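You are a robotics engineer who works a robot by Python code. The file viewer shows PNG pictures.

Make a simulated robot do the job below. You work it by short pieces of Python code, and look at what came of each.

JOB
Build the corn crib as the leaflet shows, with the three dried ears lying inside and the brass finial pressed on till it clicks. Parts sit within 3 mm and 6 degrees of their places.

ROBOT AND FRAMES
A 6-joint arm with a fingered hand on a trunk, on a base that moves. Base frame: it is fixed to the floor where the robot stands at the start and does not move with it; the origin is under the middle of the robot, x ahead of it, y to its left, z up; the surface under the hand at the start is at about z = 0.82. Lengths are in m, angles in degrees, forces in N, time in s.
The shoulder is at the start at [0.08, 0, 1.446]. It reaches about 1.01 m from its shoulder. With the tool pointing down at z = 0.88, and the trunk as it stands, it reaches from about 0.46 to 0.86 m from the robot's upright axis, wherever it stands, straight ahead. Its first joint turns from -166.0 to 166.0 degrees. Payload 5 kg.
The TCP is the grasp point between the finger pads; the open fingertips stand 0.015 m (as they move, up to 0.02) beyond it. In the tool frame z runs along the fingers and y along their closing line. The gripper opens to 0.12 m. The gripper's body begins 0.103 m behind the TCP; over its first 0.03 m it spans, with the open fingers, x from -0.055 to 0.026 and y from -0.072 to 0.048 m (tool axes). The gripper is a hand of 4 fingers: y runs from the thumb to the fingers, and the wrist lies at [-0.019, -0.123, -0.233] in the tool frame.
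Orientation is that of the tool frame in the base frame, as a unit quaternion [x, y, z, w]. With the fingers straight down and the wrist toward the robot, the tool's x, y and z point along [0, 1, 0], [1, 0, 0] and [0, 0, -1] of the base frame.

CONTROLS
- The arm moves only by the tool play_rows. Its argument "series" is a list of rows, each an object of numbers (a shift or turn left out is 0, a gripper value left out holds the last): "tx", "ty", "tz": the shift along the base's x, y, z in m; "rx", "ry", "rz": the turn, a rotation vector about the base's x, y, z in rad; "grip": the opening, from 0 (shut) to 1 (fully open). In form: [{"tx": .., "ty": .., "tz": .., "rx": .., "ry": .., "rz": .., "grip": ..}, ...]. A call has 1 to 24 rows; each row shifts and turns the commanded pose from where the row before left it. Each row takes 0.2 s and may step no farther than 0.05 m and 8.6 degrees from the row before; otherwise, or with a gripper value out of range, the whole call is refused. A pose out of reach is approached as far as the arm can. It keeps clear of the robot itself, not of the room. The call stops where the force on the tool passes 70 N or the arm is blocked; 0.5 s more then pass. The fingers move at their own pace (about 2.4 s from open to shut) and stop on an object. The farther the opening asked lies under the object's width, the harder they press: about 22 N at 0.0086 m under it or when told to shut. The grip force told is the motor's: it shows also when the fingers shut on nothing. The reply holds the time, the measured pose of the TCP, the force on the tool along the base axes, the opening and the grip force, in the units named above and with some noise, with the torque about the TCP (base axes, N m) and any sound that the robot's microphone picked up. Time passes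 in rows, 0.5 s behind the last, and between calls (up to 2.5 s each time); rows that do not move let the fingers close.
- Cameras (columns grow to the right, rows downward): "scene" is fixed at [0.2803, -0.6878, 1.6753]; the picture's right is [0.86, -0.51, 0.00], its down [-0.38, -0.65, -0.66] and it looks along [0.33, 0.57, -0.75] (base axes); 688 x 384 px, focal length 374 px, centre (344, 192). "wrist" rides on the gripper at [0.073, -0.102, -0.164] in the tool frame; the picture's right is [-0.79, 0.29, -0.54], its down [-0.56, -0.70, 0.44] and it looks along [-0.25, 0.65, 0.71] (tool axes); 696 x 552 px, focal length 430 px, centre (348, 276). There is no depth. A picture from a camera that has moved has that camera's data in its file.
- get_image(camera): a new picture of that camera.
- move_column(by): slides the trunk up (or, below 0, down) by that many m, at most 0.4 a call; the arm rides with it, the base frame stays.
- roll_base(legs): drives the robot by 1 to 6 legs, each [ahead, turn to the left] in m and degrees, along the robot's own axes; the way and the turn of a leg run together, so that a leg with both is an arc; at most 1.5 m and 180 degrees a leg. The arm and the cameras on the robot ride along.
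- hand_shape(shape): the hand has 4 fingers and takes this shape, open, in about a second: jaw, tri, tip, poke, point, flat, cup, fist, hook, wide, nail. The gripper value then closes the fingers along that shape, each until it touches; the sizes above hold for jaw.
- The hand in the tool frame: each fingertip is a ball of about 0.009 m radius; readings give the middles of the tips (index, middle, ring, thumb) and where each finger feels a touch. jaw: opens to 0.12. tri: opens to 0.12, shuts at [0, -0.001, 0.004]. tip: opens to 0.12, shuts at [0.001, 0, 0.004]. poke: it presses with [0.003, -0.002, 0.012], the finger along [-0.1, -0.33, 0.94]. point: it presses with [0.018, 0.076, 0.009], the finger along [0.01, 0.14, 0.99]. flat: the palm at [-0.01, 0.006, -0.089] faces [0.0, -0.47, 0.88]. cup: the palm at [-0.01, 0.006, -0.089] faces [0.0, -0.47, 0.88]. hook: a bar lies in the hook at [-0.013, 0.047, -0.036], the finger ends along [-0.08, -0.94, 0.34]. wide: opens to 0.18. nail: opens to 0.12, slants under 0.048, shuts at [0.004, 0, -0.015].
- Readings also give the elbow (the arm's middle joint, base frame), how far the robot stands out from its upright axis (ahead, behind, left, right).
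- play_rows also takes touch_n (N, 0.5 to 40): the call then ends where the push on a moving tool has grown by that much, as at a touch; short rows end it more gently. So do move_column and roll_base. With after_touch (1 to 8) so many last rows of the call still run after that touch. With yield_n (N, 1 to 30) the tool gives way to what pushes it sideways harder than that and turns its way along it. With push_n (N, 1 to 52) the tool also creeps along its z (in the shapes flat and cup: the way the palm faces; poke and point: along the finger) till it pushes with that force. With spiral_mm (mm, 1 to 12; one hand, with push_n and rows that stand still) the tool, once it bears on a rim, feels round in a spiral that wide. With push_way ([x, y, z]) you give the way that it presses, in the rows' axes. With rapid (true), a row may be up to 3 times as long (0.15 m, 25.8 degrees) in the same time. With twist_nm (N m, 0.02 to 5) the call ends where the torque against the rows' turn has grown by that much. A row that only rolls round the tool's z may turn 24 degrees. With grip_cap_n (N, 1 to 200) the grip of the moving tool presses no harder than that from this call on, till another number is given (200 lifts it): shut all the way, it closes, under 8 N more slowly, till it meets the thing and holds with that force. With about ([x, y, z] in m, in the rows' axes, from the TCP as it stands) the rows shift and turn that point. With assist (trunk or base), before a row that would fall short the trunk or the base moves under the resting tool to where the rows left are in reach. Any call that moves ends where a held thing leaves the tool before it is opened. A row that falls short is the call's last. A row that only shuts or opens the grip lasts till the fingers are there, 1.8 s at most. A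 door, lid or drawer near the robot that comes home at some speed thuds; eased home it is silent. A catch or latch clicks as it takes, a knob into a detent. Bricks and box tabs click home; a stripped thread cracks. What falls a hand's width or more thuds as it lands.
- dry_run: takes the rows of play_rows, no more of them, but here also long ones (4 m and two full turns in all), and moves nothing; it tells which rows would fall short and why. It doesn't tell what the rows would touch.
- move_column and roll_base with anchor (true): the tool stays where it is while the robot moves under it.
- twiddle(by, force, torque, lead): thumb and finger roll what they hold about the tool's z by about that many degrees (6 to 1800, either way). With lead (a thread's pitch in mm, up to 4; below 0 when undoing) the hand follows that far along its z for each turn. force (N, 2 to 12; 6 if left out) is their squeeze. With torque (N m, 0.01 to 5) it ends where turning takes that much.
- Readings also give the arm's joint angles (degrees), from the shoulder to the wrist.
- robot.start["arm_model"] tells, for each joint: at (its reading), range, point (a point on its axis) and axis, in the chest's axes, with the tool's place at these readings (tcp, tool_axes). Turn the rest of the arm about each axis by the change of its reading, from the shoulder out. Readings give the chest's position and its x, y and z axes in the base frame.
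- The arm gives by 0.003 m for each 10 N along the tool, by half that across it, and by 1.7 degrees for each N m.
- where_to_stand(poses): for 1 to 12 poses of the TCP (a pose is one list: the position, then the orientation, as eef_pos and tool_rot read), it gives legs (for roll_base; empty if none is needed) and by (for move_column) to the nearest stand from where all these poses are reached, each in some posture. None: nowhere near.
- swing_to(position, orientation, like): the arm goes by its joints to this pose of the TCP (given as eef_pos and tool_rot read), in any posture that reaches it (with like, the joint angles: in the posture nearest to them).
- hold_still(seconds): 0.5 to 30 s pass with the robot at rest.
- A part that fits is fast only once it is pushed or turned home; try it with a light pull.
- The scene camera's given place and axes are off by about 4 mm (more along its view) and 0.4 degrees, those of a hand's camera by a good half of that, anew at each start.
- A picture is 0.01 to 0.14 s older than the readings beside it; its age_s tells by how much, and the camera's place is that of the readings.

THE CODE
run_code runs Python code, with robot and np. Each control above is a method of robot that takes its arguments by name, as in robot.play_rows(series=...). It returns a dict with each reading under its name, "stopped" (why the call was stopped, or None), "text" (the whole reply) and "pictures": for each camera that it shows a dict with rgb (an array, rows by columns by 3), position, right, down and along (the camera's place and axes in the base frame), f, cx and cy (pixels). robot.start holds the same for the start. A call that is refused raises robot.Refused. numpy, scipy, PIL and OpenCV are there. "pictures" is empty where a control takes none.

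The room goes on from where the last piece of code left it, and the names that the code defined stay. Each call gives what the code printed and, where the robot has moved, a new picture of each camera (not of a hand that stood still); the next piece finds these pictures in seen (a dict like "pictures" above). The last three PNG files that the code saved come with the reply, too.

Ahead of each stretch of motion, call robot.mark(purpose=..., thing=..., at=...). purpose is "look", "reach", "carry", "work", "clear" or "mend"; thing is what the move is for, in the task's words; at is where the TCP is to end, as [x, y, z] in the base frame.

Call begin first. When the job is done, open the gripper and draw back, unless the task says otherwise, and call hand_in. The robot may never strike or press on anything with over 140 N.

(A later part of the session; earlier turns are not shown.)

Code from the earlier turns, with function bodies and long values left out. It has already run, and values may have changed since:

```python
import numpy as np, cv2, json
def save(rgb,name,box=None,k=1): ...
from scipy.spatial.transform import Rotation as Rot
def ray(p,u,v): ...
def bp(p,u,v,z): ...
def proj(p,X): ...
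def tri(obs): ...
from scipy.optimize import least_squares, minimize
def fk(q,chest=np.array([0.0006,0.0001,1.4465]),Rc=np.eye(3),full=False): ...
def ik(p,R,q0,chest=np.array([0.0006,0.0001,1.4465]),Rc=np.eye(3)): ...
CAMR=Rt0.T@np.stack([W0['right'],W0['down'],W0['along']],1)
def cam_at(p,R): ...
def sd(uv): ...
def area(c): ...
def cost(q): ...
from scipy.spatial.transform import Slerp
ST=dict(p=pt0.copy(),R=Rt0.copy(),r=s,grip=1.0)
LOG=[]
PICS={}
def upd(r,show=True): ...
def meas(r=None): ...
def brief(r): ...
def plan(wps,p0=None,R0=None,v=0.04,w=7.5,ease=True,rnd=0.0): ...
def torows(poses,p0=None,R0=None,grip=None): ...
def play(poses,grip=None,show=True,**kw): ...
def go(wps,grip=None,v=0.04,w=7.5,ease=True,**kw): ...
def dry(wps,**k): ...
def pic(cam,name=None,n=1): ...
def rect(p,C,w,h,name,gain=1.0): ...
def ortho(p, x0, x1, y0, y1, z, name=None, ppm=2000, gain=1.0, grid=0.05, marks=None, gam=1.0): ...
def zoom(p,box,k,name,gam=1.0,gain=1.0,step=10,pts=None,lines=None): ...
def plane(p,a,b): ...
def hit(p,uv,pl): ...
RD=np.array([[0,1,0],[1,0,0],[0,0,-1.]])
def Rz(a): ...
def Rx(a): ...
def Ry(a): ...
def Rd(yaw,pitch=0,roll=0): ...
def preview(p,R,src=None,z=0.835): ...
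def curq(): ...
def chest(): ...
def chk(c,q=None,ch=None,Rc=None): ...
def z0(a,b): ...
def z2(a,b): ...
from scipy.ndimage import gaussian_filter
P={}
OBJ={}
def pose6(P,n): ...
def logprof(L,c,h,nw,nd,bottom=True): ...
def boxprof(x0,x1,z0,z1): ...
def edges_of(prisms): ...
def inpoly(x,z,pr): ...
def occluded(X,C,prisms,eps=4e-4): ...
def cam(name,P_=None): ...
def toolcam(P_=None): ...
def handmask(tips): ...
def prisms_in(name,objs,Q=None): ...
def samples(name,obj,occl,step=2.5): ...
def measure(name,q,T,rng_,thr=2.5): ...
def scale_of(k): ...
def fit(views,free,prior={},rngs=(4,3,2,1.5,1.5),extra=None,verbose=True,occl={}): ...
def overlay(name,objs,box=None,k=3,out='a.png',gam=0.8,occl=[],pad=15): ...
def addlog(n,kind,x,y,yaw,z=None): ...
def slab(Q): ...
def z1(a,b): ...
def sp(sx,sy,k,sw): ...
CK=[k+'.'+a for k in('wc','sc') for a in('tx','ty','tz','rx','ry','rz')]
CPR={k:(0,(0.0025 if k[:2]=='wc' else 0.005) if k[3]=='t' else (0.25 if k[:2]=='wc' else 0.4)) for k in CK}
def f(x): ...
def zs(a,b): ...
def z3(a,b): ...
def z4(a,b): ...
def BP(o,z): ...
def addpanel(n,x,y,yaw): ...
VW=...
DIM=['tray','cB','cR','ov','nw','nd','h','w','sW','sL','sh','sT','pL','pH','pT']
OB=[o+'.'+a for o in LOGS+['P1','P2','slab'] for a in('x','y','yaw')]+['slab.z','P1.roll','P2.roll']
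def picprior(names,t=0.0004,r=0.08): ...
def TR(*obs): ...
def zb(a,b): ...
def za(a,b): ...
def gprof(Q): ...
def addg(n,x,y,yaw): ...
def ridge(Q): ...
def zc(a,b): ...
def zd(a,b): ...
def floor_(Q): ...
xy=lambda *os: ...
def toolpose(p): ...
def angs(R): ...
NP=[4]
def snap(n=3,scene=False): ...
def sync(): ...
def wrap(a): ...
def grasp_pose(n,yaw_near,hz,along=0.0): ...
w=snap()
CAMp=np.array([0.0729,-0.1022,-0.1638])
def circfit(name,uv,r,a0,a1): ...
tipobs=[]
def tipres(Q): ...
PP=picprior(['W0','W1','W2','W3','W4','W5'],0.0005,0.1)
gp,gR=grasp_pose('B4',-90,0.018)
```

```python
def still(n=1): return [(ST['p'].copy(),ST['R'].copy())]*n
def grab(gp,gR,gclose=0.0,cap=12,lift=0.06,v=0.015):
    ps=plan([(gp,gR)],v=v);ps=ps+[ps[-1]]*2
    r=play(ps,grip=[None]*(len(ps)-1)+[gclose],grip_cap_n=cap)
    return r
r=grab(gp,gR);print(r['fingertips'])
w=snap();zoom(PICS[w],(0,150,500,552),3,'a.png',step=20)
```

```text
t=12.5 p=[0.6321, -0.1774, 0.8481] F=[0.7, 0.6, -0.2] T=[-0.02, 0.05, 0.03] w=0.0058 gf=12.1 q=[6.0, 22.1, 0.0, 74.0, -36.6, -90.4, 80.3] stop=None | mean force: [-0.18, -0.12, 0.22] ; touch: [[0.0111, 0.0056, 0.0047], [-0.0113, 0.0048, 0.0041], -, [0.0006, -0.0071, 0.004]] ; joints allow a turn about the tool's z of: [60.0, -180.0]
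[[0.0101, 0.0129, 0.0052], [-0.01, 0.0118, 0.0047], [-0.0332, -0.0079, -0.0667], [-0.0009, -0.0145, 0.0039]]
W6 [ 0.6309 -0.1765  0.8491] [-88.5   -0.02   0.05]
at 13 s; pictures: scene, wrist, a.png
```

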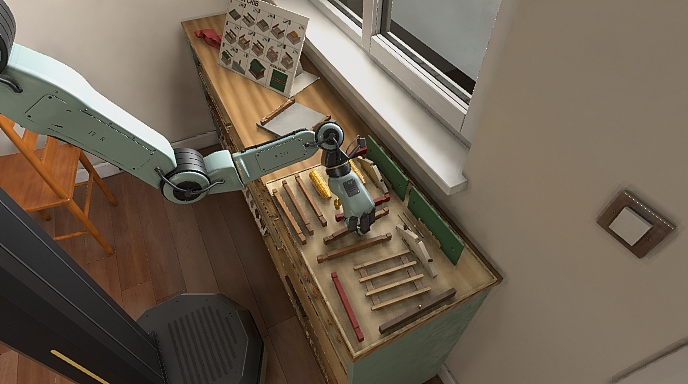

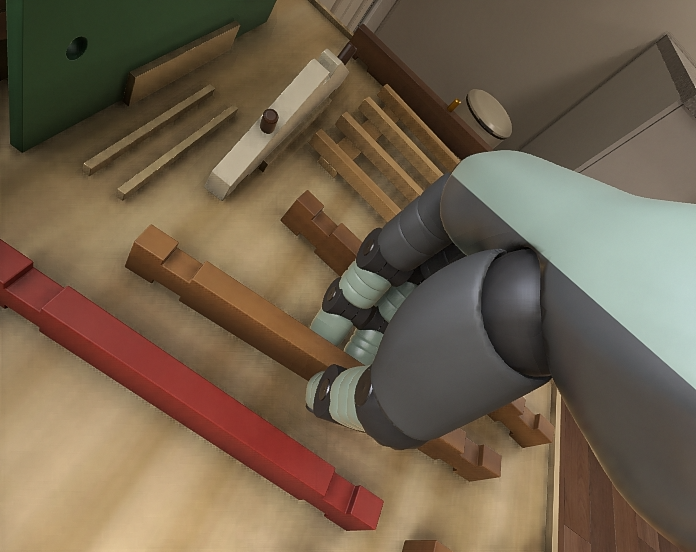

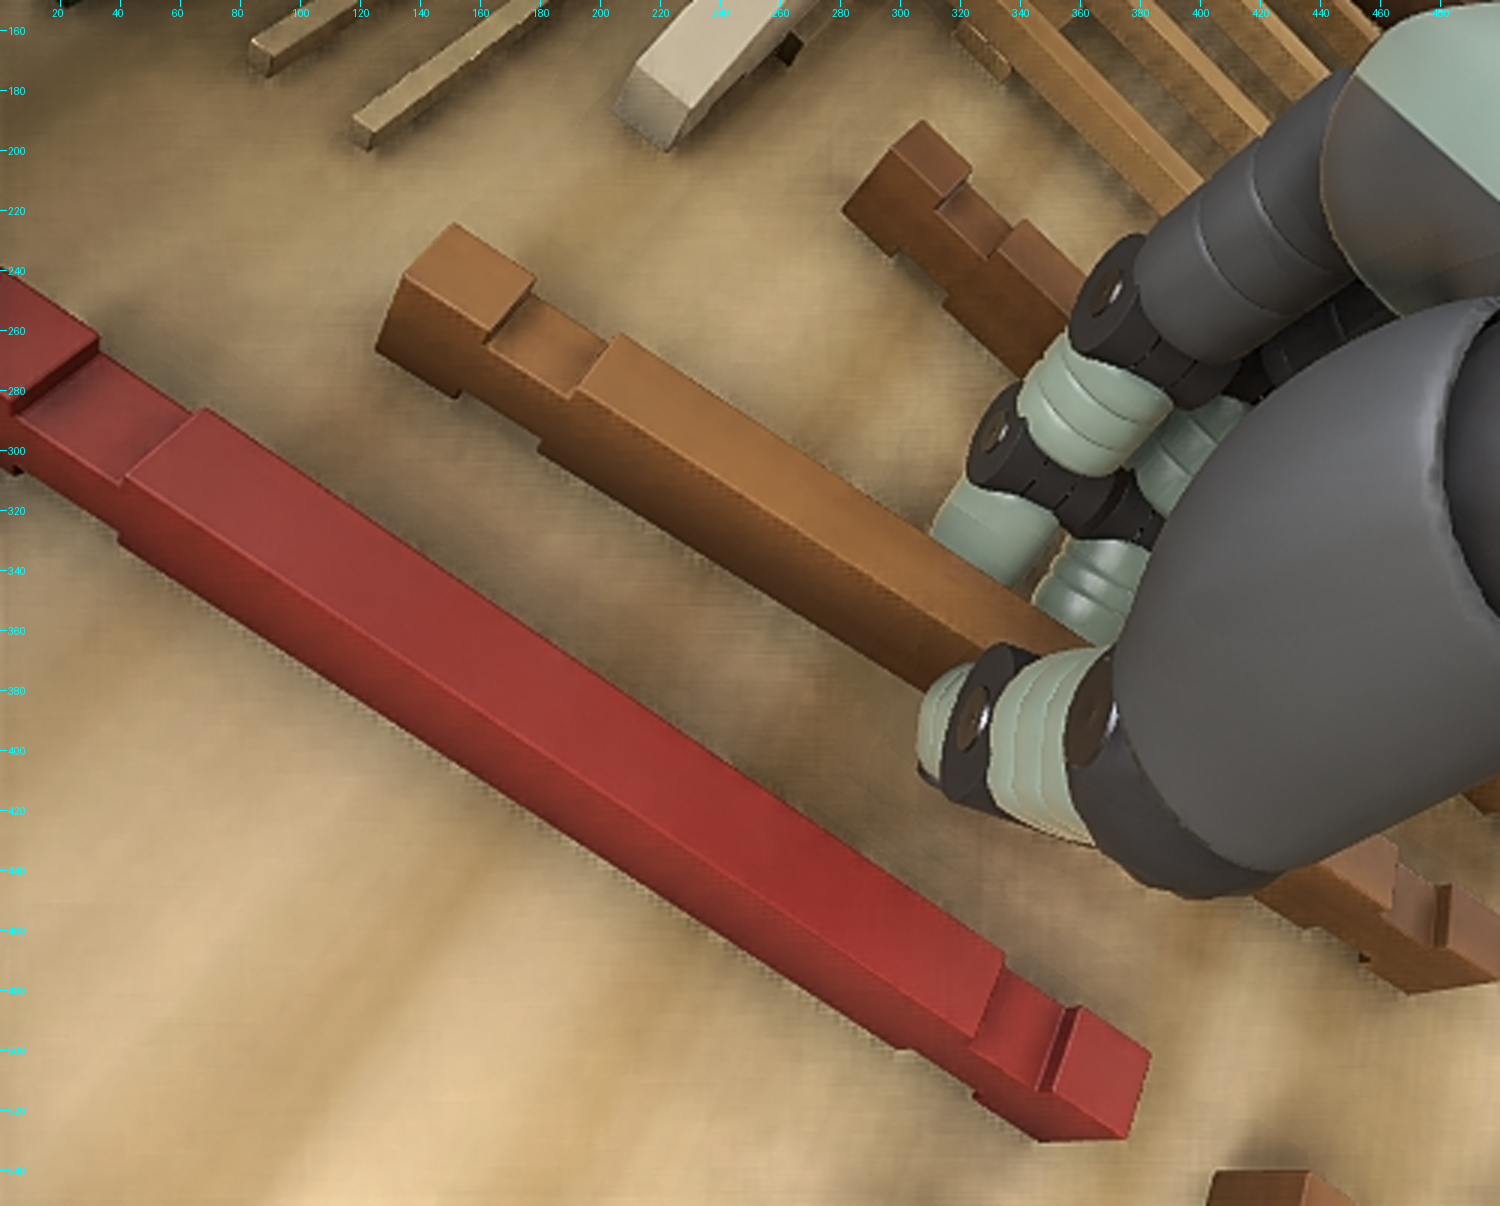

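```python
def k6(n): return [n+'.'+a for a in('tx','ty','tz','rx','ry','rz')]
def o6(n): return [n+'.'+a for a in('x','y','z','yaw','pitch','roll')]
def truetool(w):
    c=cam(w);t=toolcam();C=np.stack([c['right'],c['down'],c['along']],1);Ct=np.stack([t['right'],t['down'],t['along']],1)
    R=C@Ct.T;return c['position']-R@t['position'],R
P['B4.z']=P['tray']
fit({w:['R1','B5','G2','P2','B4']},k6(w)+o6('B4'),picprior([w],0.002,0.3),rngs=(4,3,2,1.5))
for n in('W4','W5',w):
    p,R=truetool(n);print(n,p,angs(R),toolpose(PICS[n])[0])
for i in range(4):
    g_=robot.get_image(camera='wrist');print(toolpose(g_['pictures']['wrist'])[0],g_['text'][:200],g_['taken'] if not isinstance(g_['taken'],dict) else '')
p,R=truetool(w);Ro,to=pose6(P,'B4');print((to-p)@R,Rot.from_matrix(R.T@Ro).as_euler('ZYX',degrees=True))
overlay(w,['B4','R1','B5'],box=(100,150,520,552),k=3)
```

```text
W6.tx=-0.60±0.15; W6.ty=0.03±0.13; W6.tz=1.12±0.05; W6.rx=-0.04±0.03; W6.ry=0.05±0.04; W6.rz=0.03±0.02; B4.x=629.98±0.06; B4.y=-174.62±0.15; B4.z=829.02±0.26; B4.yaw=1.23±0.11; B4.pitch=-0.09±0.18; B4.roll=0.63±0.25
W6/R1:346,0.13  W6/B5:171,0.18  W6/G2:206,0.22  W6/P2:102,0.26  W6/B4:248,0.15
W4 [ 0.6393 -0.1306  0.9461] [-87.99   0.11   0.11] [ 0.6399 -0.1311  0.9458]
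W5 [ 0.6325 -0.1781  0.8802] [-88.05   0.03  -0.  ] [ 0.6321 -0.1779  0.8799]
W6 [ 0.6309 -0.177   0.848 ] [-88.57  -0.03   0.02] [ 0.6309 -0.1765  0.8491]
[ 0.6309 -0.1765  0.8491] taken 
[ 0.6309 -0.1765  0.8491] taken 
[ 0.6309 -0.1765  0.8491] taken 
[ 0.6309 -0.1765  0.8491] taken 
[-0.0009 -0.0024  0.019 ] [   0.1976    0.074  -179.3409]
at 13 s; pictures: a.png
```

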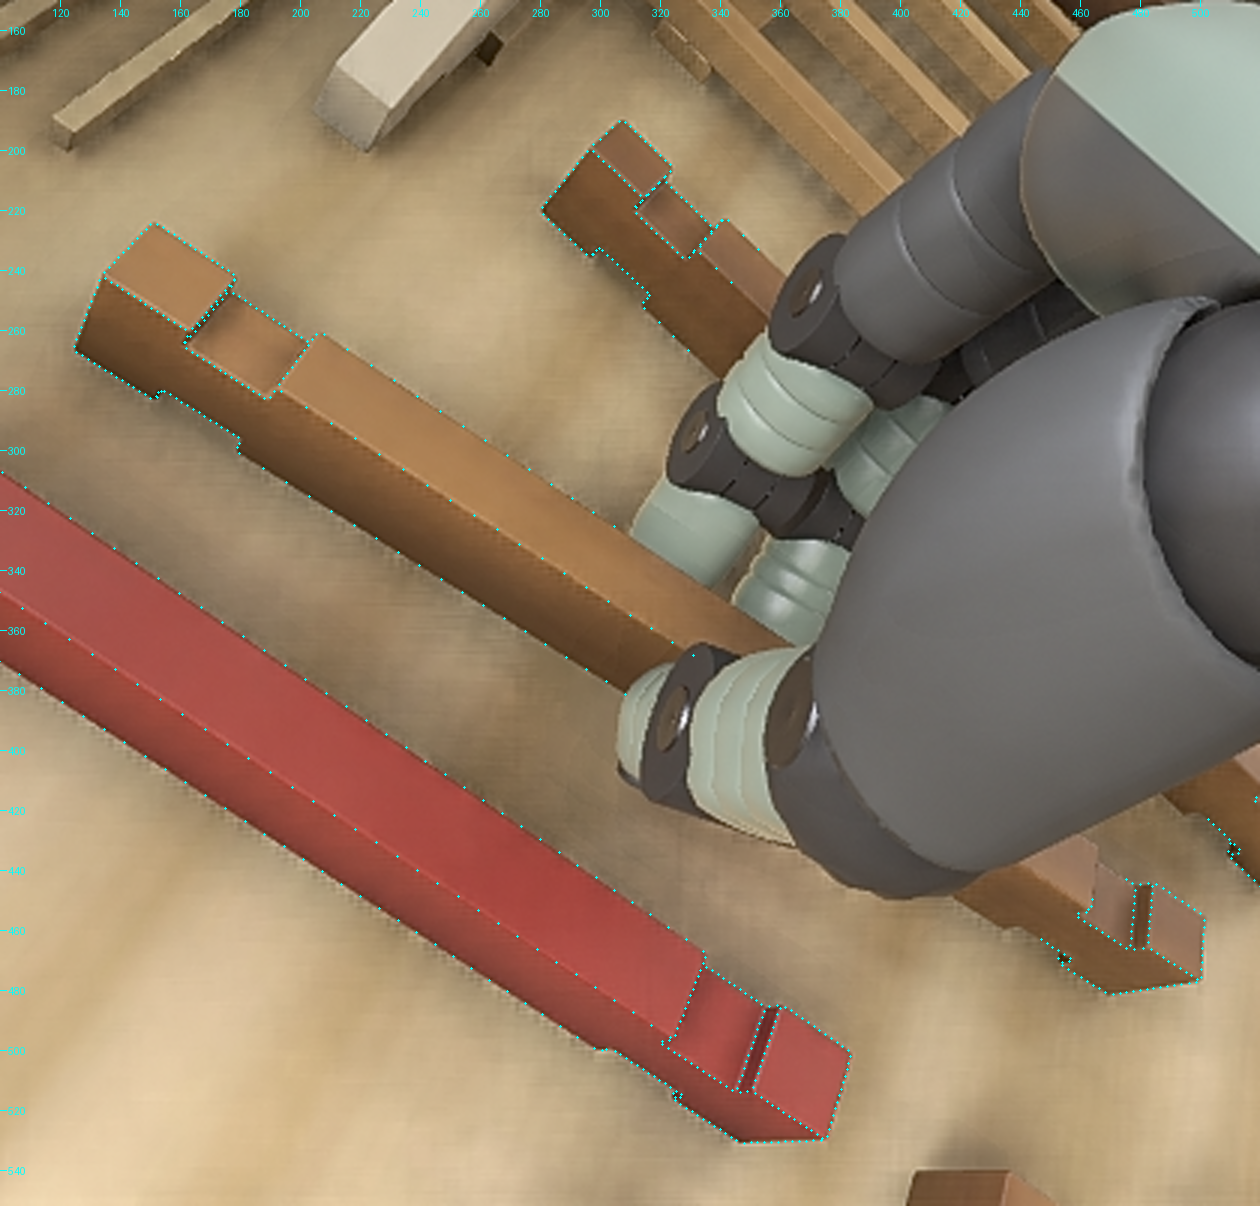

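```python
lib2=r'''
HELD={};BUILT=['slab']
def setpose(n,R,t):
    y,p_,r_=Rot.from_matrix(R).as_euler('ZYX',degrees=True);P.update({n+'.x':t[0],n+'.y':t[1],n+'.z':t[2],n+'.yaw':y,n+'.pitch':p_,n+'.roll':r_})
def truetoolQ(w,Q):
    c=cam(w,Q);t=toolcam(Q);C=np.stack([c['right'],c['down'],c['along']],1);Ct=np.stack([t['right'],t['down'],t['along']],1)
    R=C@Ct.T;return c['position']-R@t['position'],R
def set_held(n,p,R):
    Ro,to=pose6(P,n);HELD.update(n=n,R=R.T@Ro,t=(to-p)@R);print('in hand',HELD['t']*1000,Rot.from_matrix(HELD['R']).as_euler('ZYX',degrees=True).round(2))
def tool_for(Ro,to):
    R=Ro@HELD['R'].T;return to-R@HELD['t'],R
def slabT(x,y,z,yaw):
    R,t=pose6(P,'slab');return R@Rz(yaw),t+R@np.array([x,y,z])
def target(x,y,z,yaw,toolyaw):
    Ro,to=slabT(x,y,z,yaw);p,R=tool_for(Ro,to)
    if abs(wrap(angs(R)[0]-toolyaw))>90: Ro=Ro@Rz(180)
    return Ro,to
def look_held(statics,st=0.001,sr=1.0,rngs=(4,3,2,1.5),out='a.png',w=None,box=None,k=3):
    w=w or snap();n=HELD['n'];p,R=truetool(w);setpose(n,R@HELD['R'],p+R@HELD['t'])
    def ex(Q):
        p,R=truetoolQ(w,Q);Ro,to=pose6(Q,n)
        return np.r_[((to-p)@R-HELD['t'])/st,np.degrees(Rot.from_matrix(R.T@Ro@HELD['R'].T).as_rotvec())/sr]
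    fit({w:list(statics)+[n]},k6(w)+o6(n),picprior([w],0.0008,0.15),rngs=rngs,extra=ex)
    p,R=truetool(w);ST['p'],ST['R']=p,R;set_held(n,p,R)
    if out: overlay(w,list(statics)+[n],box=box or (60,120,560,552),k=k,out=out)
    return w
def look(statics,objs=(),rngs=(4,3,2,1.5),out='a.png',box=None,k=3,w=None,keys=None):
    w=w or snap();ks=keys if keys is not None else xy(*objs)
    fit({w:list(statics)+list(objs)},k6(w)+ks,picprior([w],0.0008,0.15),rngs=rngs)
    ST['p'],ST['R']=truetool(w)
    if out: overlay(w,list(statics)+list(objs),box=box or (60,120,560,552),k=k,out=out)
    return w
def err(n,T):
    Ro,to=pose6(P,n);Rs=pose6(P,'slab')[0]
    print(n,'off target (slab axes) mm',((to-T[1])@Rs*1000).round(2),'deg',np.degrees(Rot.from_matrix(Ro@T[0].T).as_rotvec()@Rs).round(2))
UP=np.array([0,0,1.])
def arc(p0,R0,p1,R1,zc,rise=0.03,drop=0.03,n=14):
    """flowing path: straight up by rise, over at height zc, straight down by drop"""
    a=p0+UP*rise;b=p1+UP*drop;d=np.linalg.norm((b-a)[:2]);k=min(0.3,0.05/max(d,1e-3))
    ha=np.r_[a[:2],max(zc,a[2])];hb=np.r_[b[:2],max(zc,b[2])]
    m1=ha+(hb-ha)*k;m2=hb+(ha-hb)*k;pts=[]
    for s_ in(0,0.33,0.66,1): pts.append((1-s_)**2*a+2*s_*(1-s_)*ha+s_**2*m1)
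    for s_ in np.linspace(0,1,6)[1:-1]: pts.append(m1+(m2-m1)*s_)
    for s_ in(0,0.33,0.66,1): pts.append((1-s_)**2*m2+2*s_*(1-s_)*hb+s_**2*b)
    pts=np.array(pts);u=np.r_[0,np.cumsum(np.linalg.norm(np.diff(pts[:,:2],axis=0),axis=1))];u=u/u[-1] if u[-1]>1e-6 else np.linspace(0,1,len(pts))
    sl=Slerp([0,1],Rot.from_matrix([R0,R1]));w=[(p,sl(min(1,x)).as_matrix()) for p,x in zip(pts,u)]
    if rise<1e-6: w=w[1:]
    return w+([(p1,R1)] if drop>1e-6 else [])
def reachok(wps,ch=None,q=None):
    q=curq() if q is None else q;c_,Rc=chest();ch=c_ if ch is None else ch;Q=[];E=[]
    for p,R in wps:
        q,e=ik(np.array(p),R,q,ch,Rc);Q.append(q);E.append(e)
    Q=np.array(Q);print('ik err',round(max(E),4),'qmin',Q.min(0).round(0),'qmax',Q.max(0).round(0),'end',Q[-1].round(0));return max(E)<0.002
PITCH=lambda: P['h']-2*P['nd']
def zc_(k): return P['sh']-2*P['nd']+k*PITCH()
'''
open('lib2.py','w').write(lib2);exec(lib2)
p,R=truetool(w);ST['p'],ST['R']=p,R;set_held('B4',p,R)
T=target(P['cR'],0,zc_(0),90,24);tp,tR=tool_for(*T);print(tp,angs(tR))
wp=arc(p,R,tp+UP*0.016,tR,0.935)
if reachok(wp):
    robot.mark(purpose='carry',thing='brown log',at=tp.tolist())
    go(wp)
    w=look_held(BUILT);err('B4',T)
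```

```text
in hand [-0.8931 -2.4037 18.9558] [   0.2     0.07 -179.34]
[0.7476 0.3594 0.8671] [24.39 -0.66 -0.08]
ik err 0.0 qmin [ -27.   20.   49.  -37. -100.    4.] qmax [  6.  40.  92.  -2. -51.  78.] end [-27.  40.  49.  -2. -51.   4.]
t=16.8 p=[0.7475, 0.3601, 0.8845] F=[-0.5, 0.8, -0.1] T=[0.02, 0.0, 0.03] w=0.0052 gf=12.5 q=[-27.4, 40.3, 0.0, 48.8, -2.4, -51.4, 3.7] stop=None | touch: [[0.0121, 0.0065, 0.0041], [-0.011, 0.0054, 0.0052], -, [0.0001, -0.0069, 0.0033]] ; joints allow a turn about the tool's z of: [50.0, -40.0]
W7 [0.748  0.3626 0.8853] [24.44 -0.85 -0.12]
W7.tx=0.22±0.40; W7.ty=0.38±0.40; W7.tz=0.15±0.27; W7.rx=-0.01±0.10; W7.ry=-0.01±0.09; W7.rz=0.00±0.07; B4.x=746.53±0.31; B4.y=360.74±0.17; B4.z=865.56±0.44; B4.yaw=114.21±0.21; B4.pitch=-0.82±0.31; B4.roll=-0.94±0.75
W7/slab:173,0.44  W7/B4:115,0.41
in hand [-0.5974 -2.2804 19.5039] [  0.24   0.94 179.89]
B4 off target (slab axes) mm [ 1.73  2.58 17.49] deg [ 0.82 -0.94  0.01]
at 17 s; pictures: scene, wrist, a.png
```

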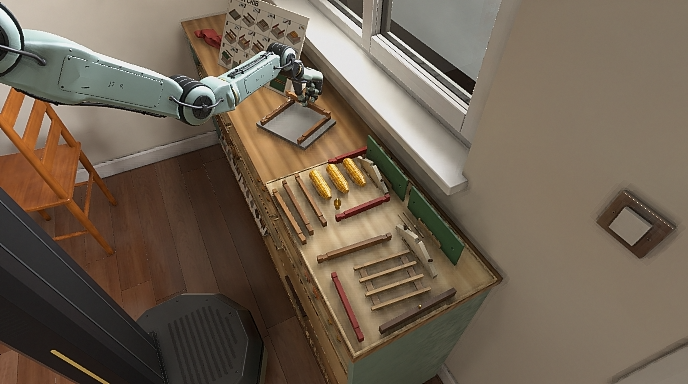

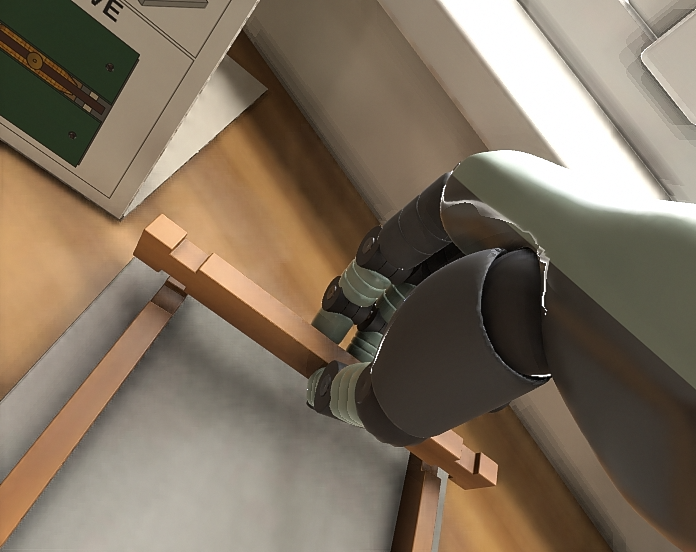

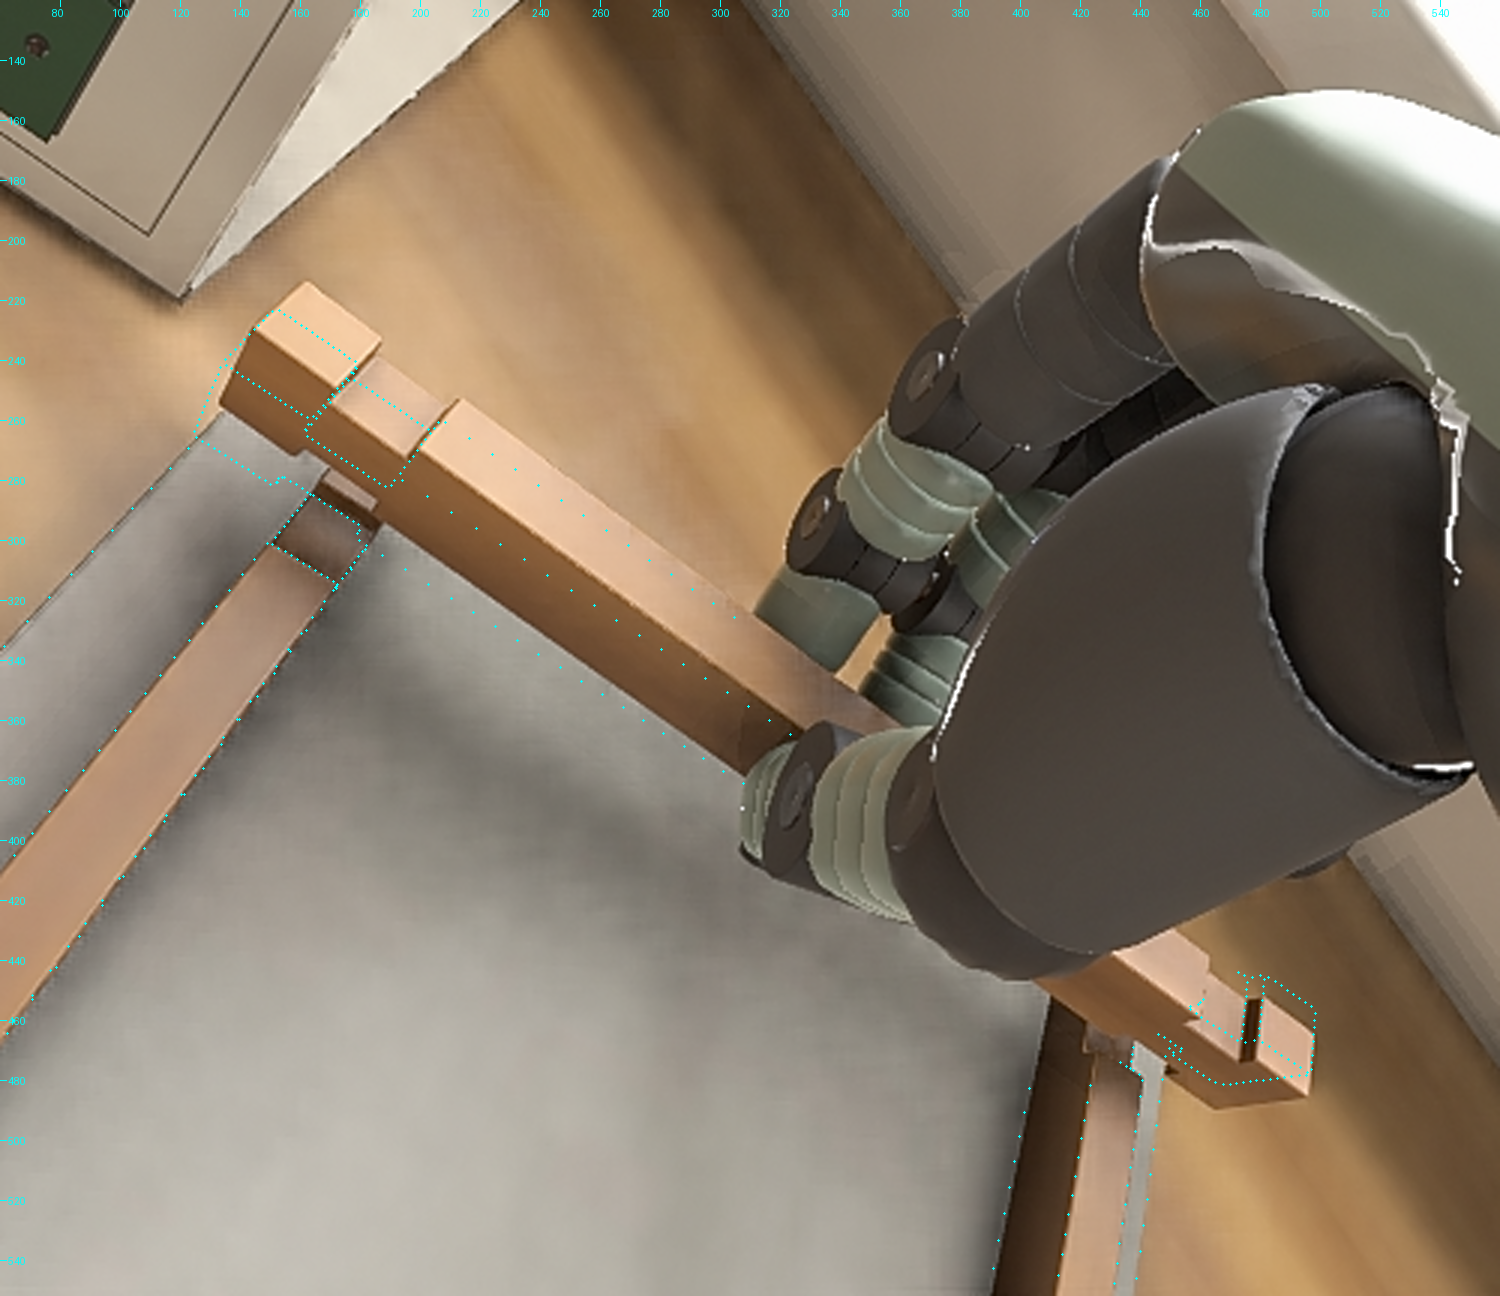

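```python
lib3=r'''
def gradimg(w,sig):
    p=PICS[w];k='gr%.1f'%sig
    if k not in p:
        a=gaussian_filter(np.asarray(p['rgb'],float),(0.6,0.6,0));gy,gx=np.gradient(a,axis=(0,1))
        J=np.stack([(gx*gx).sum(-1),(gx*gy).sum(-1),(gy*gy).sum(-1)],-1);m=np.sqrt(J[...,0]+J[...,2])+1e-6
        J=J*(np.minimum(m,12)/m**2)[...,None];p[k]=gaussian_filter(J,(sig,sig,0))
    return p[k]
def coarse(w,n,cands,occl=(),sig=1.0):
    """cands: list of (R,t) for object n; picks the one whose edges match best"""
    oc=prisms_in(w,[n]+list(occl));idx,ts,q,T=samples(w,n,oc,step=3);E=edges_of(OBJ[n](P));X=E[idx,0]+(E[idx,1]-E[idx,0])*ts[:,None]
    R0,t0=pose6(P,n);L=(X-t0)@R0;N=np.c_[-T[:,1],T[:,0]];J=gradimg(w,sig);c=cam(w);sc=[]
    for R,t in cands:
        uv=proj(c,L@R.T+t);i=np.clip(uv[:,1].astype(int),0,J.shape[0]-1);j=np.clip(uv[:,0].astype(int),0,J.shape[1]-1);G=J[i,j]
        sc.append(np.mean(G[:,0]*N[:,0]**2+2*G[:,1]*N[:,0]*N[:,1]+G[:,2]*N[:,1]**2))
    k=int(np.argmax(sc));setpose(n,*cands[k]);return k,sc[k]
def coarse_held(w,occl=(),ya=8,pa=6):
    n=HELD['n'];p,R=truetool(w);cands=[];par=[];piv=np.array([0,0,0.0045])
    for a in np.arange(-ya,ya+.1,0.5):
        for b in np.arange(-pa,pa+.1,1.0):
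            D=Rz(a)@Ry(b)
            for dy in(-0.002,-0.001,0,0.001,0.002):
                for dx in(-0.001,0,0.001):
                    cands.append((R@D@HELD['R'],p+R@(D@(HELD['t']-piv)+piv+[dx,dy,0])));par.append((a,b,dx,dy))
    k,sc=coarse(w,n,cands,occl);print('coarse',par[k],round(sc,2));set_held(n,p,R)
def look_held(statics,st=0.0015,sr=2.0,rngs=(3,2,1.5,1.5),out='a.png',w=None,box=None,k=3,co=True):
    w=w or snap();n=HELD['n'];p,R=truetool(w);setpose(n,R@HELD['R'],p+R@HELD['t'])
    if co: coarse_held(w)
    if statics:
        fit({w:list(statics)},k6(w),picprior([w],0.0008,0.15),rngs=(5,3),occl={w:[n]},verbose=False)
        p,R=truetool(w);setpose(n,R@HELD['R'],p+R@HELD['t'])
    def ex(Q):
        p,R=truetoolQ(w,Q);Ro,to=pose6(Q,n)
        return np.r_[((to-p)@R-HELD['t'])/st,np.degrees(Rot.from_matrix(R.T@Ro@HELD['R'].T).as_rotvec())/sr]
    fit({w:list(statics)+[n]},k6(w)+o6(n),picprior([w],0.0008,0.15),rngs=rngs,extra=ex)
    p,R=truetool(w);ST['p'],ST['R']=p,R;set_held(n,p,R)
    if out: overlay(w,list(statics)+[n],box=box or (60,120,560,552),k=k,out=out)
    return w
'''
open('lib3.py','w').write(lib3);exec(lib3)
HELD['t']=np.array([-0.0009,-0.0024,0.019]);HELD['R']=Rot.from_euler('ZYX',[0.2,0.07,-179.34],degrees=True).as_matrix()
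for k in k6(w):P[k]=0.
look_held(BUILT,w=w);err('B4',T);print(ST['p'],ST['r']['fingertips'])
```

```text
coarse (np.float64(3.0), np.float64(1.0), 0, 0.001) 9.12
in hand [-0.5203 -1.4306 19.0135] [   3.2     1.07 -179.34]
W7.tx=-0.07±0.40; W7.ty=0.30±0.39; W7.tz=0.38±0.26; W7.rx=-0.04±0.10; W7.ry=0.04±0.09; W7.rz=-0.03±0.07; B4.x=747.09±0.20; B4.y=360.97±0.14; B4.z=865.49±0.31; B4.yaw=111.20±0.13; B4.pitch=-0.86±0.21; B4.roll=1.26±0.28
W7/slab:198,0.45  W7/B4:251,0.18
in hand [-0.5836 -1.766  19.3904] [   3.24    1.   -177.9 ]
B4 off target (slab axes) mm [ 2.35  2.56 17.41] deg [ 0.89  1.24 -2.99]
[0.7482 0.3622 0.8849] [[0.0119, 0.0132, 0.0039], [-0.0124, 0.011, 0.0051], [-0.0329, -0.0049, -0.0776], [0.0002, -0.0144, 0.0031]]
at 17 s; pictures: a.png
```

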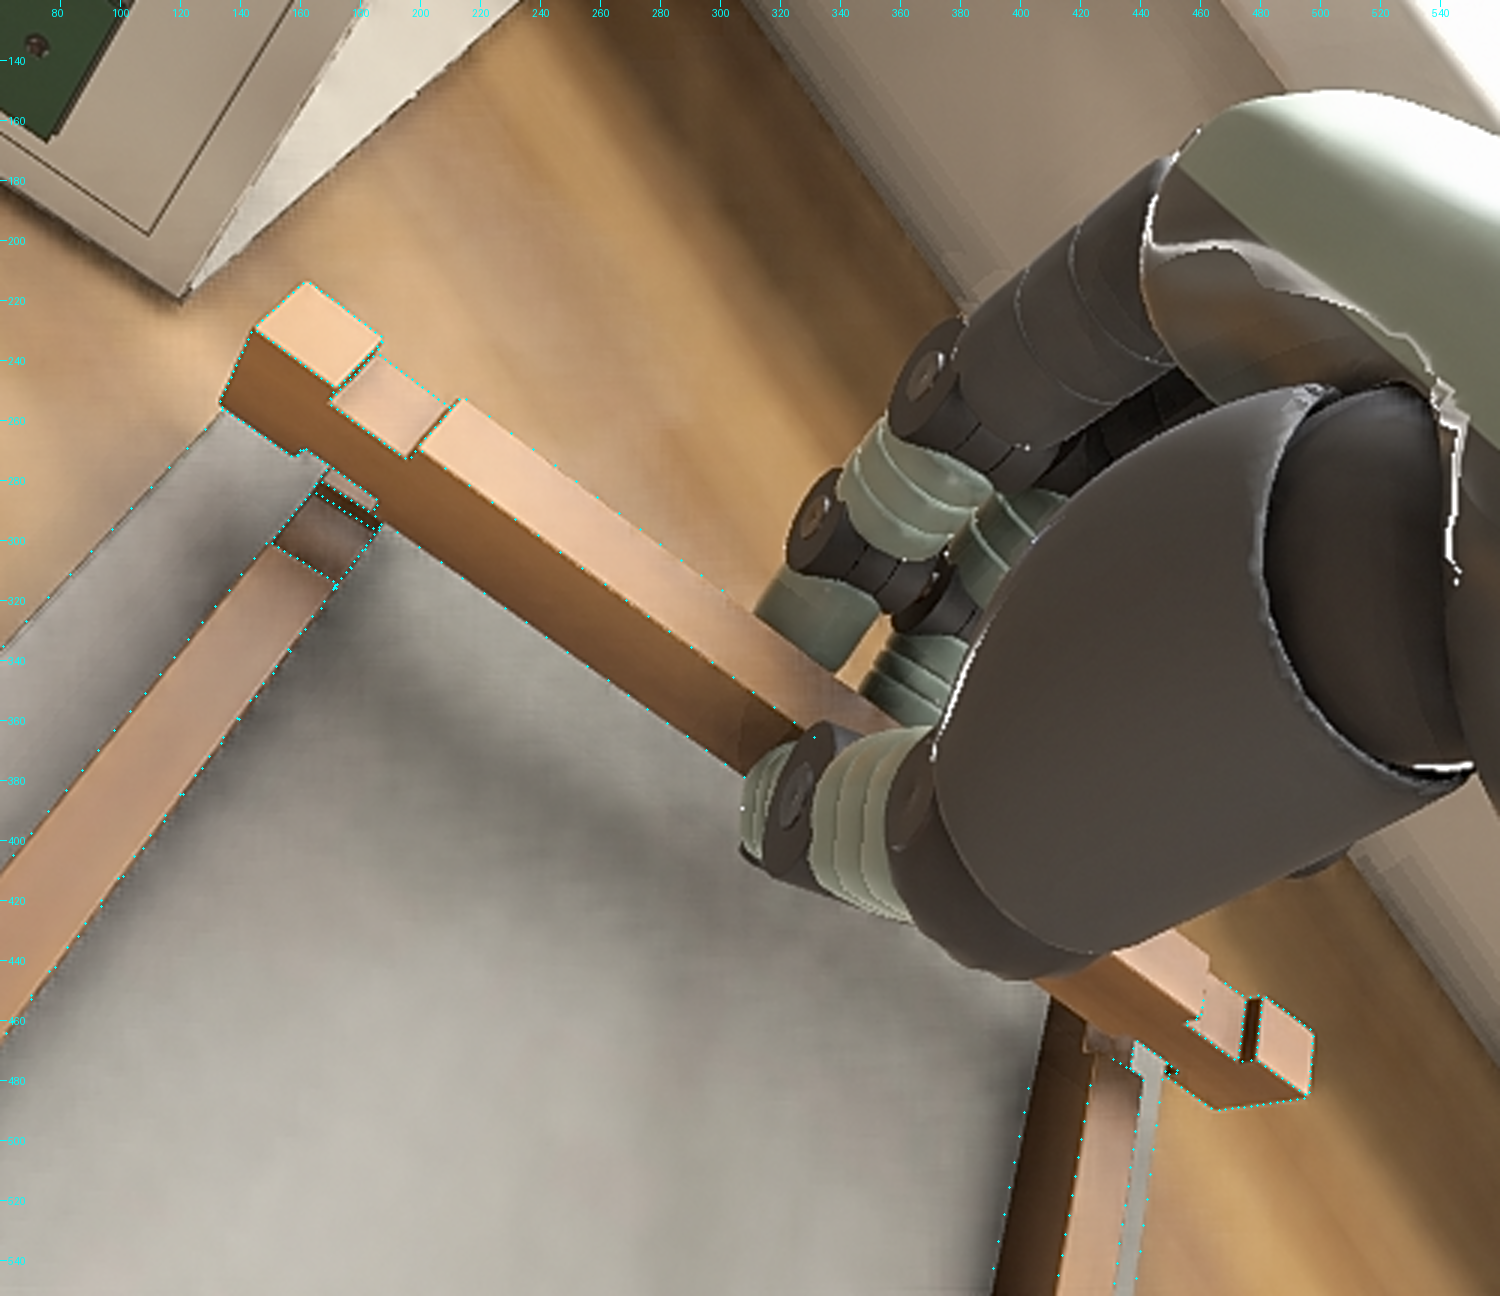

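```python
P.update(sx0=0.,sy0=0.,scB=P['cB'],sw=P['w'],snw=P['nw'],snd=P['nd'],scR=P['cR'],sov=P['ov'])
def slab(Q):
    R,t=pose6(Q,'slab')
    out=[(boxprof(Q['sx0']-Q['sW']/2,Q['sx0']+Q['sW']/2,-Q['sT'],0),Q['sy0']-Q['sL']/2,Q['sy0']+Q['sL']/2,R,t)]
    for s_ in(-1,1): out.append((logprof(2*(Q['scR']+Q['sov']),Q['scR'],Q['sh'],Q['snw'],Q['snd'],False),s_*Q['scB']-Q['sw']/2,s_*Q['scB']+Q['sw']/2,R,t))
    return out
OBJ['slab']=slab
SL=['sx0','sy0','scB','sw','snw','snd','scR','sov','sW','sL','sh','sT','slab.z']+xy('slab')
PP=picprior(['W0','W1','W2','W7'],0.0006,0.12)
fit({'W0':['slab'],'W1':['slab'],'W2':['slab'],'W7':['slab'],'S1':['slab']},SL+list(PP),{**PP,'sT':(0.009,0.002)},rngs=(2.5,2,1.5),occl={'W7':['B4']})
look_held(BUILT,w=w,co=False,box=(0,200,520,552),k=3);T=target(P['cR'],0,zc_(0),90,24);err('B4',T)
overlay('W0',['slab'],k=4,out='b.png')
```

```text
sx0=0.00±0.11; sy0=0.40±0.10; scB=85.09±0.11; sw=11.54±0.06; snw=13.55±0.15; snd=3.99±0.25; scR=68.04±0.13; sov=19.72±0.16; sW=182.57±0.28; sL=222.48±0.31; sh=17.64±0.17; sT=1.80±0.53; slab.z=838.66±0.43; slab.x=684.12±0.36; slab.y=329.60±0.40; slab.yaw=24.23±0.07; W0.tx=0.45±0.49; W0.ty=-0.06±0.50; W0.tz=-0.10±0.43; W0.rx=0.06±0.07; W0.ry=0.08±0.07; W0.rz=-0.04±0.08; W1.tx=0.06±0.54; W1.ty=0.06±0.54; W1.tz=0.03±0.60; W1.rx=-0.02±0.07; W1.ry=0.02±0.07; W1.rz=-0.01±0.11; W2.tx=-0.51±0.48; W2.ty=0.14±0.46; W2.tz=-0.02±0.38; W2.rx=0.03±0.07; W2.ry=0.04±0.07; W2.rz=0.00±0.07; W7.tx=0.19±0.42; W7.ty=0.17±0.39; W7.tz=0.17±0.37; W7.rx=-0.06±0.09; W7.ry=0.04±0.09; W7.rz=-0.02±0.08
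W0/slab:521,0.19  W1/slab:75,0.19  W2/slab:481,0.15  W7/slab:196,0.42  S1/slab:178,0.20
W7.tx=0.31±0.39; W7.ty=0.17±0.39; W7.tz=0.10±0.26; W7.rx=-0.06±0.10; W7.ry=0.01±0.09; W7.rz=-0.01±0.07; B4.x=747.06±0.20; B4.y=360.89±0.14; B4.z=865.85±0.30; B4.yaw=111.18±0.13; B4.pitch=-0.87±0.21; B4.roll=1.32±0.28
W7/slab:196,0.38  W7/B4:251,0.19
in hand [-0.5807 -1.7599 19.4145] [   3.25    0.99 -177.86]
B4 off target (slab axes) mm [ 2.2   2.71 17.51] deg [ 0.91  1.3  -3.04]
at 17 s; pictures: a.png, b.png
```

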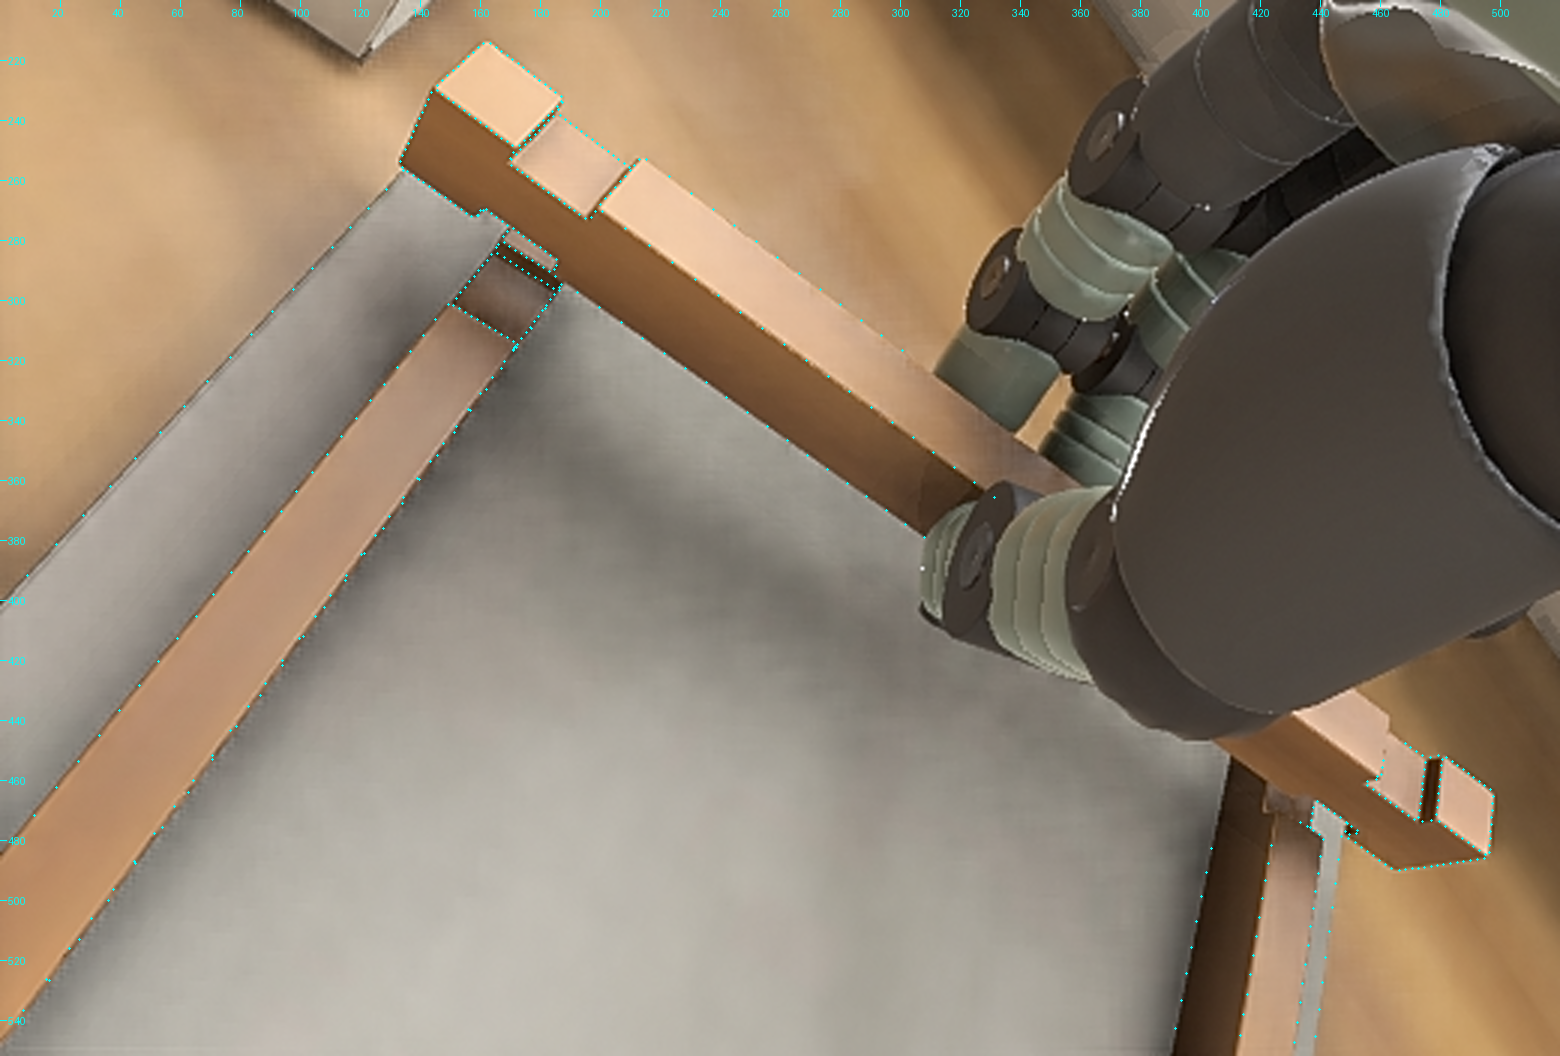

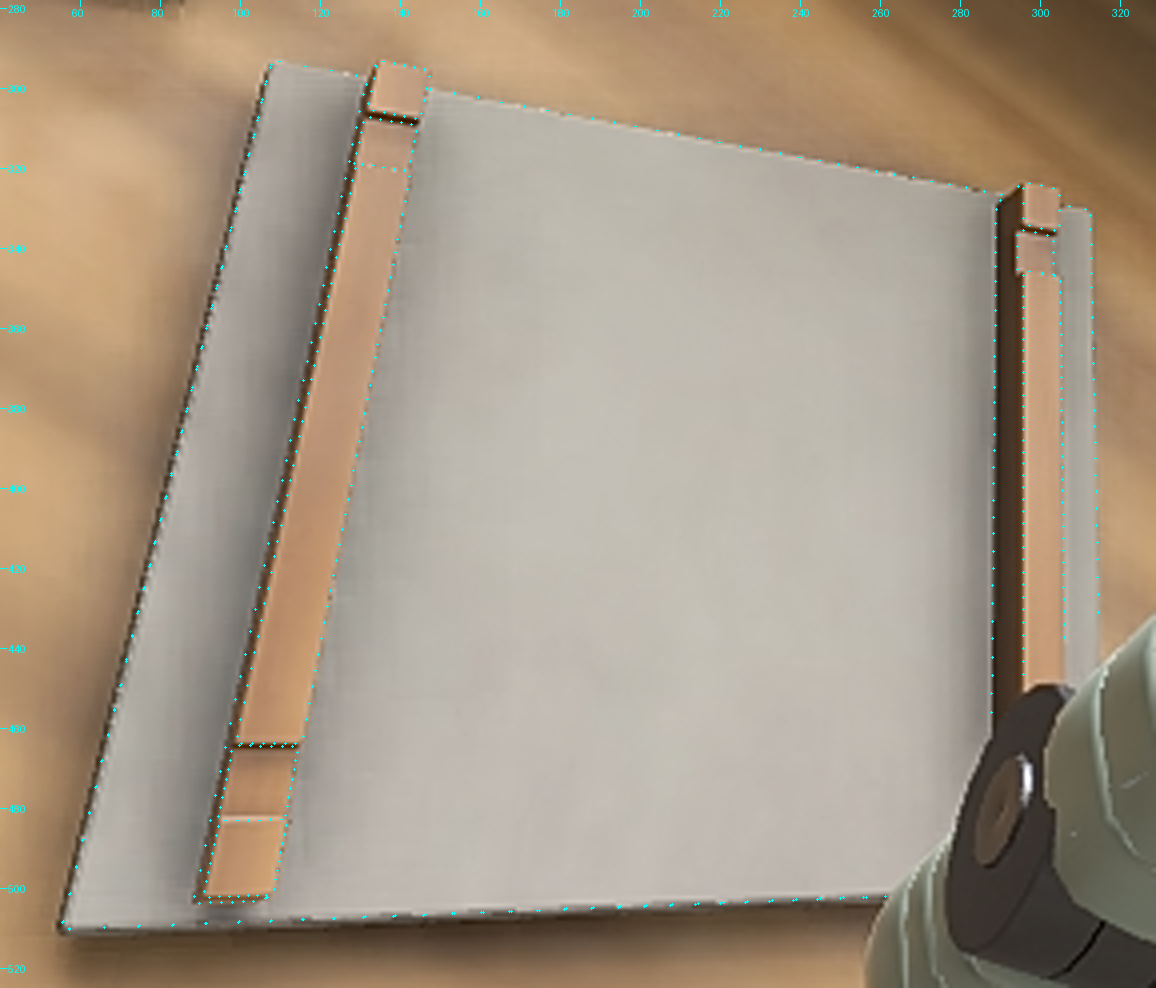

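```python
P['sT']=0.011
def toward(T,dz,v=0.01,w=3,**kw):
    tp,tR=tool_for(*T);ps=plan([(tp+UP*dz,tR)],v=v,w=w);return play(ps+[ps[-1]],**kw)
toward(T,0.0105)
w=look_held(BUILT,box=(60,180,520,520));err('B4',T)
```

```text
t=17.7 p=[0.7472, 0.3563, 0.8772] F=[0.5, -1.0, -0.1] T=[0.0, -0.05, 0.0] w=0.0051 gf=11.9 q=[-26.8, 38.8, 0.0, 49.8, -0.6, -49.3, -0.6] stop=None | touch: [[0.0122, 0.006, 0.0038], [-0.0111, 0.0049, 0.005], -, [0.0006, -0.007, 0.0034]] ; joints allow a turn about the tool's z of: [50.0, -40.0]
W8 [0.7474 0.3579 0.8788] [27.15 -2.31 -1.01]
coarse (np.float64(-0.5), np.float64(0.0), 0, 0) 8.95
in hand [-0.596  -1.7548 19.4145] [   2.75    0.99 -177.86]
W8.tx=-0.00±0.38; W8.ty=0.62±0.38; W8.tz=0.53±0.24; W8.rx=0.07±0.10; W8.ry=-0.15±0.09; W8.rz=-0.02±0.07; B4.x=746.81±0.21; B4.y=356.74±0.14; B4.z=858.41±0.29; B4.yaw=114.45±0.14; B4.pitch=-0.18±0.21; B4.roll=-0.56±0.27
W8/slab:157,0.20  W8/B4:250,0.17
in hand [-0.4714 -1.775  19.4474] [   2.81    0.97 -178.24]
B4 off target (slab axes) mm [ 0.27 -0.97 10.07] deg [ 0.18 -0.56  0.23]
at 18 s; pictures: scene, wrist, a.png
```

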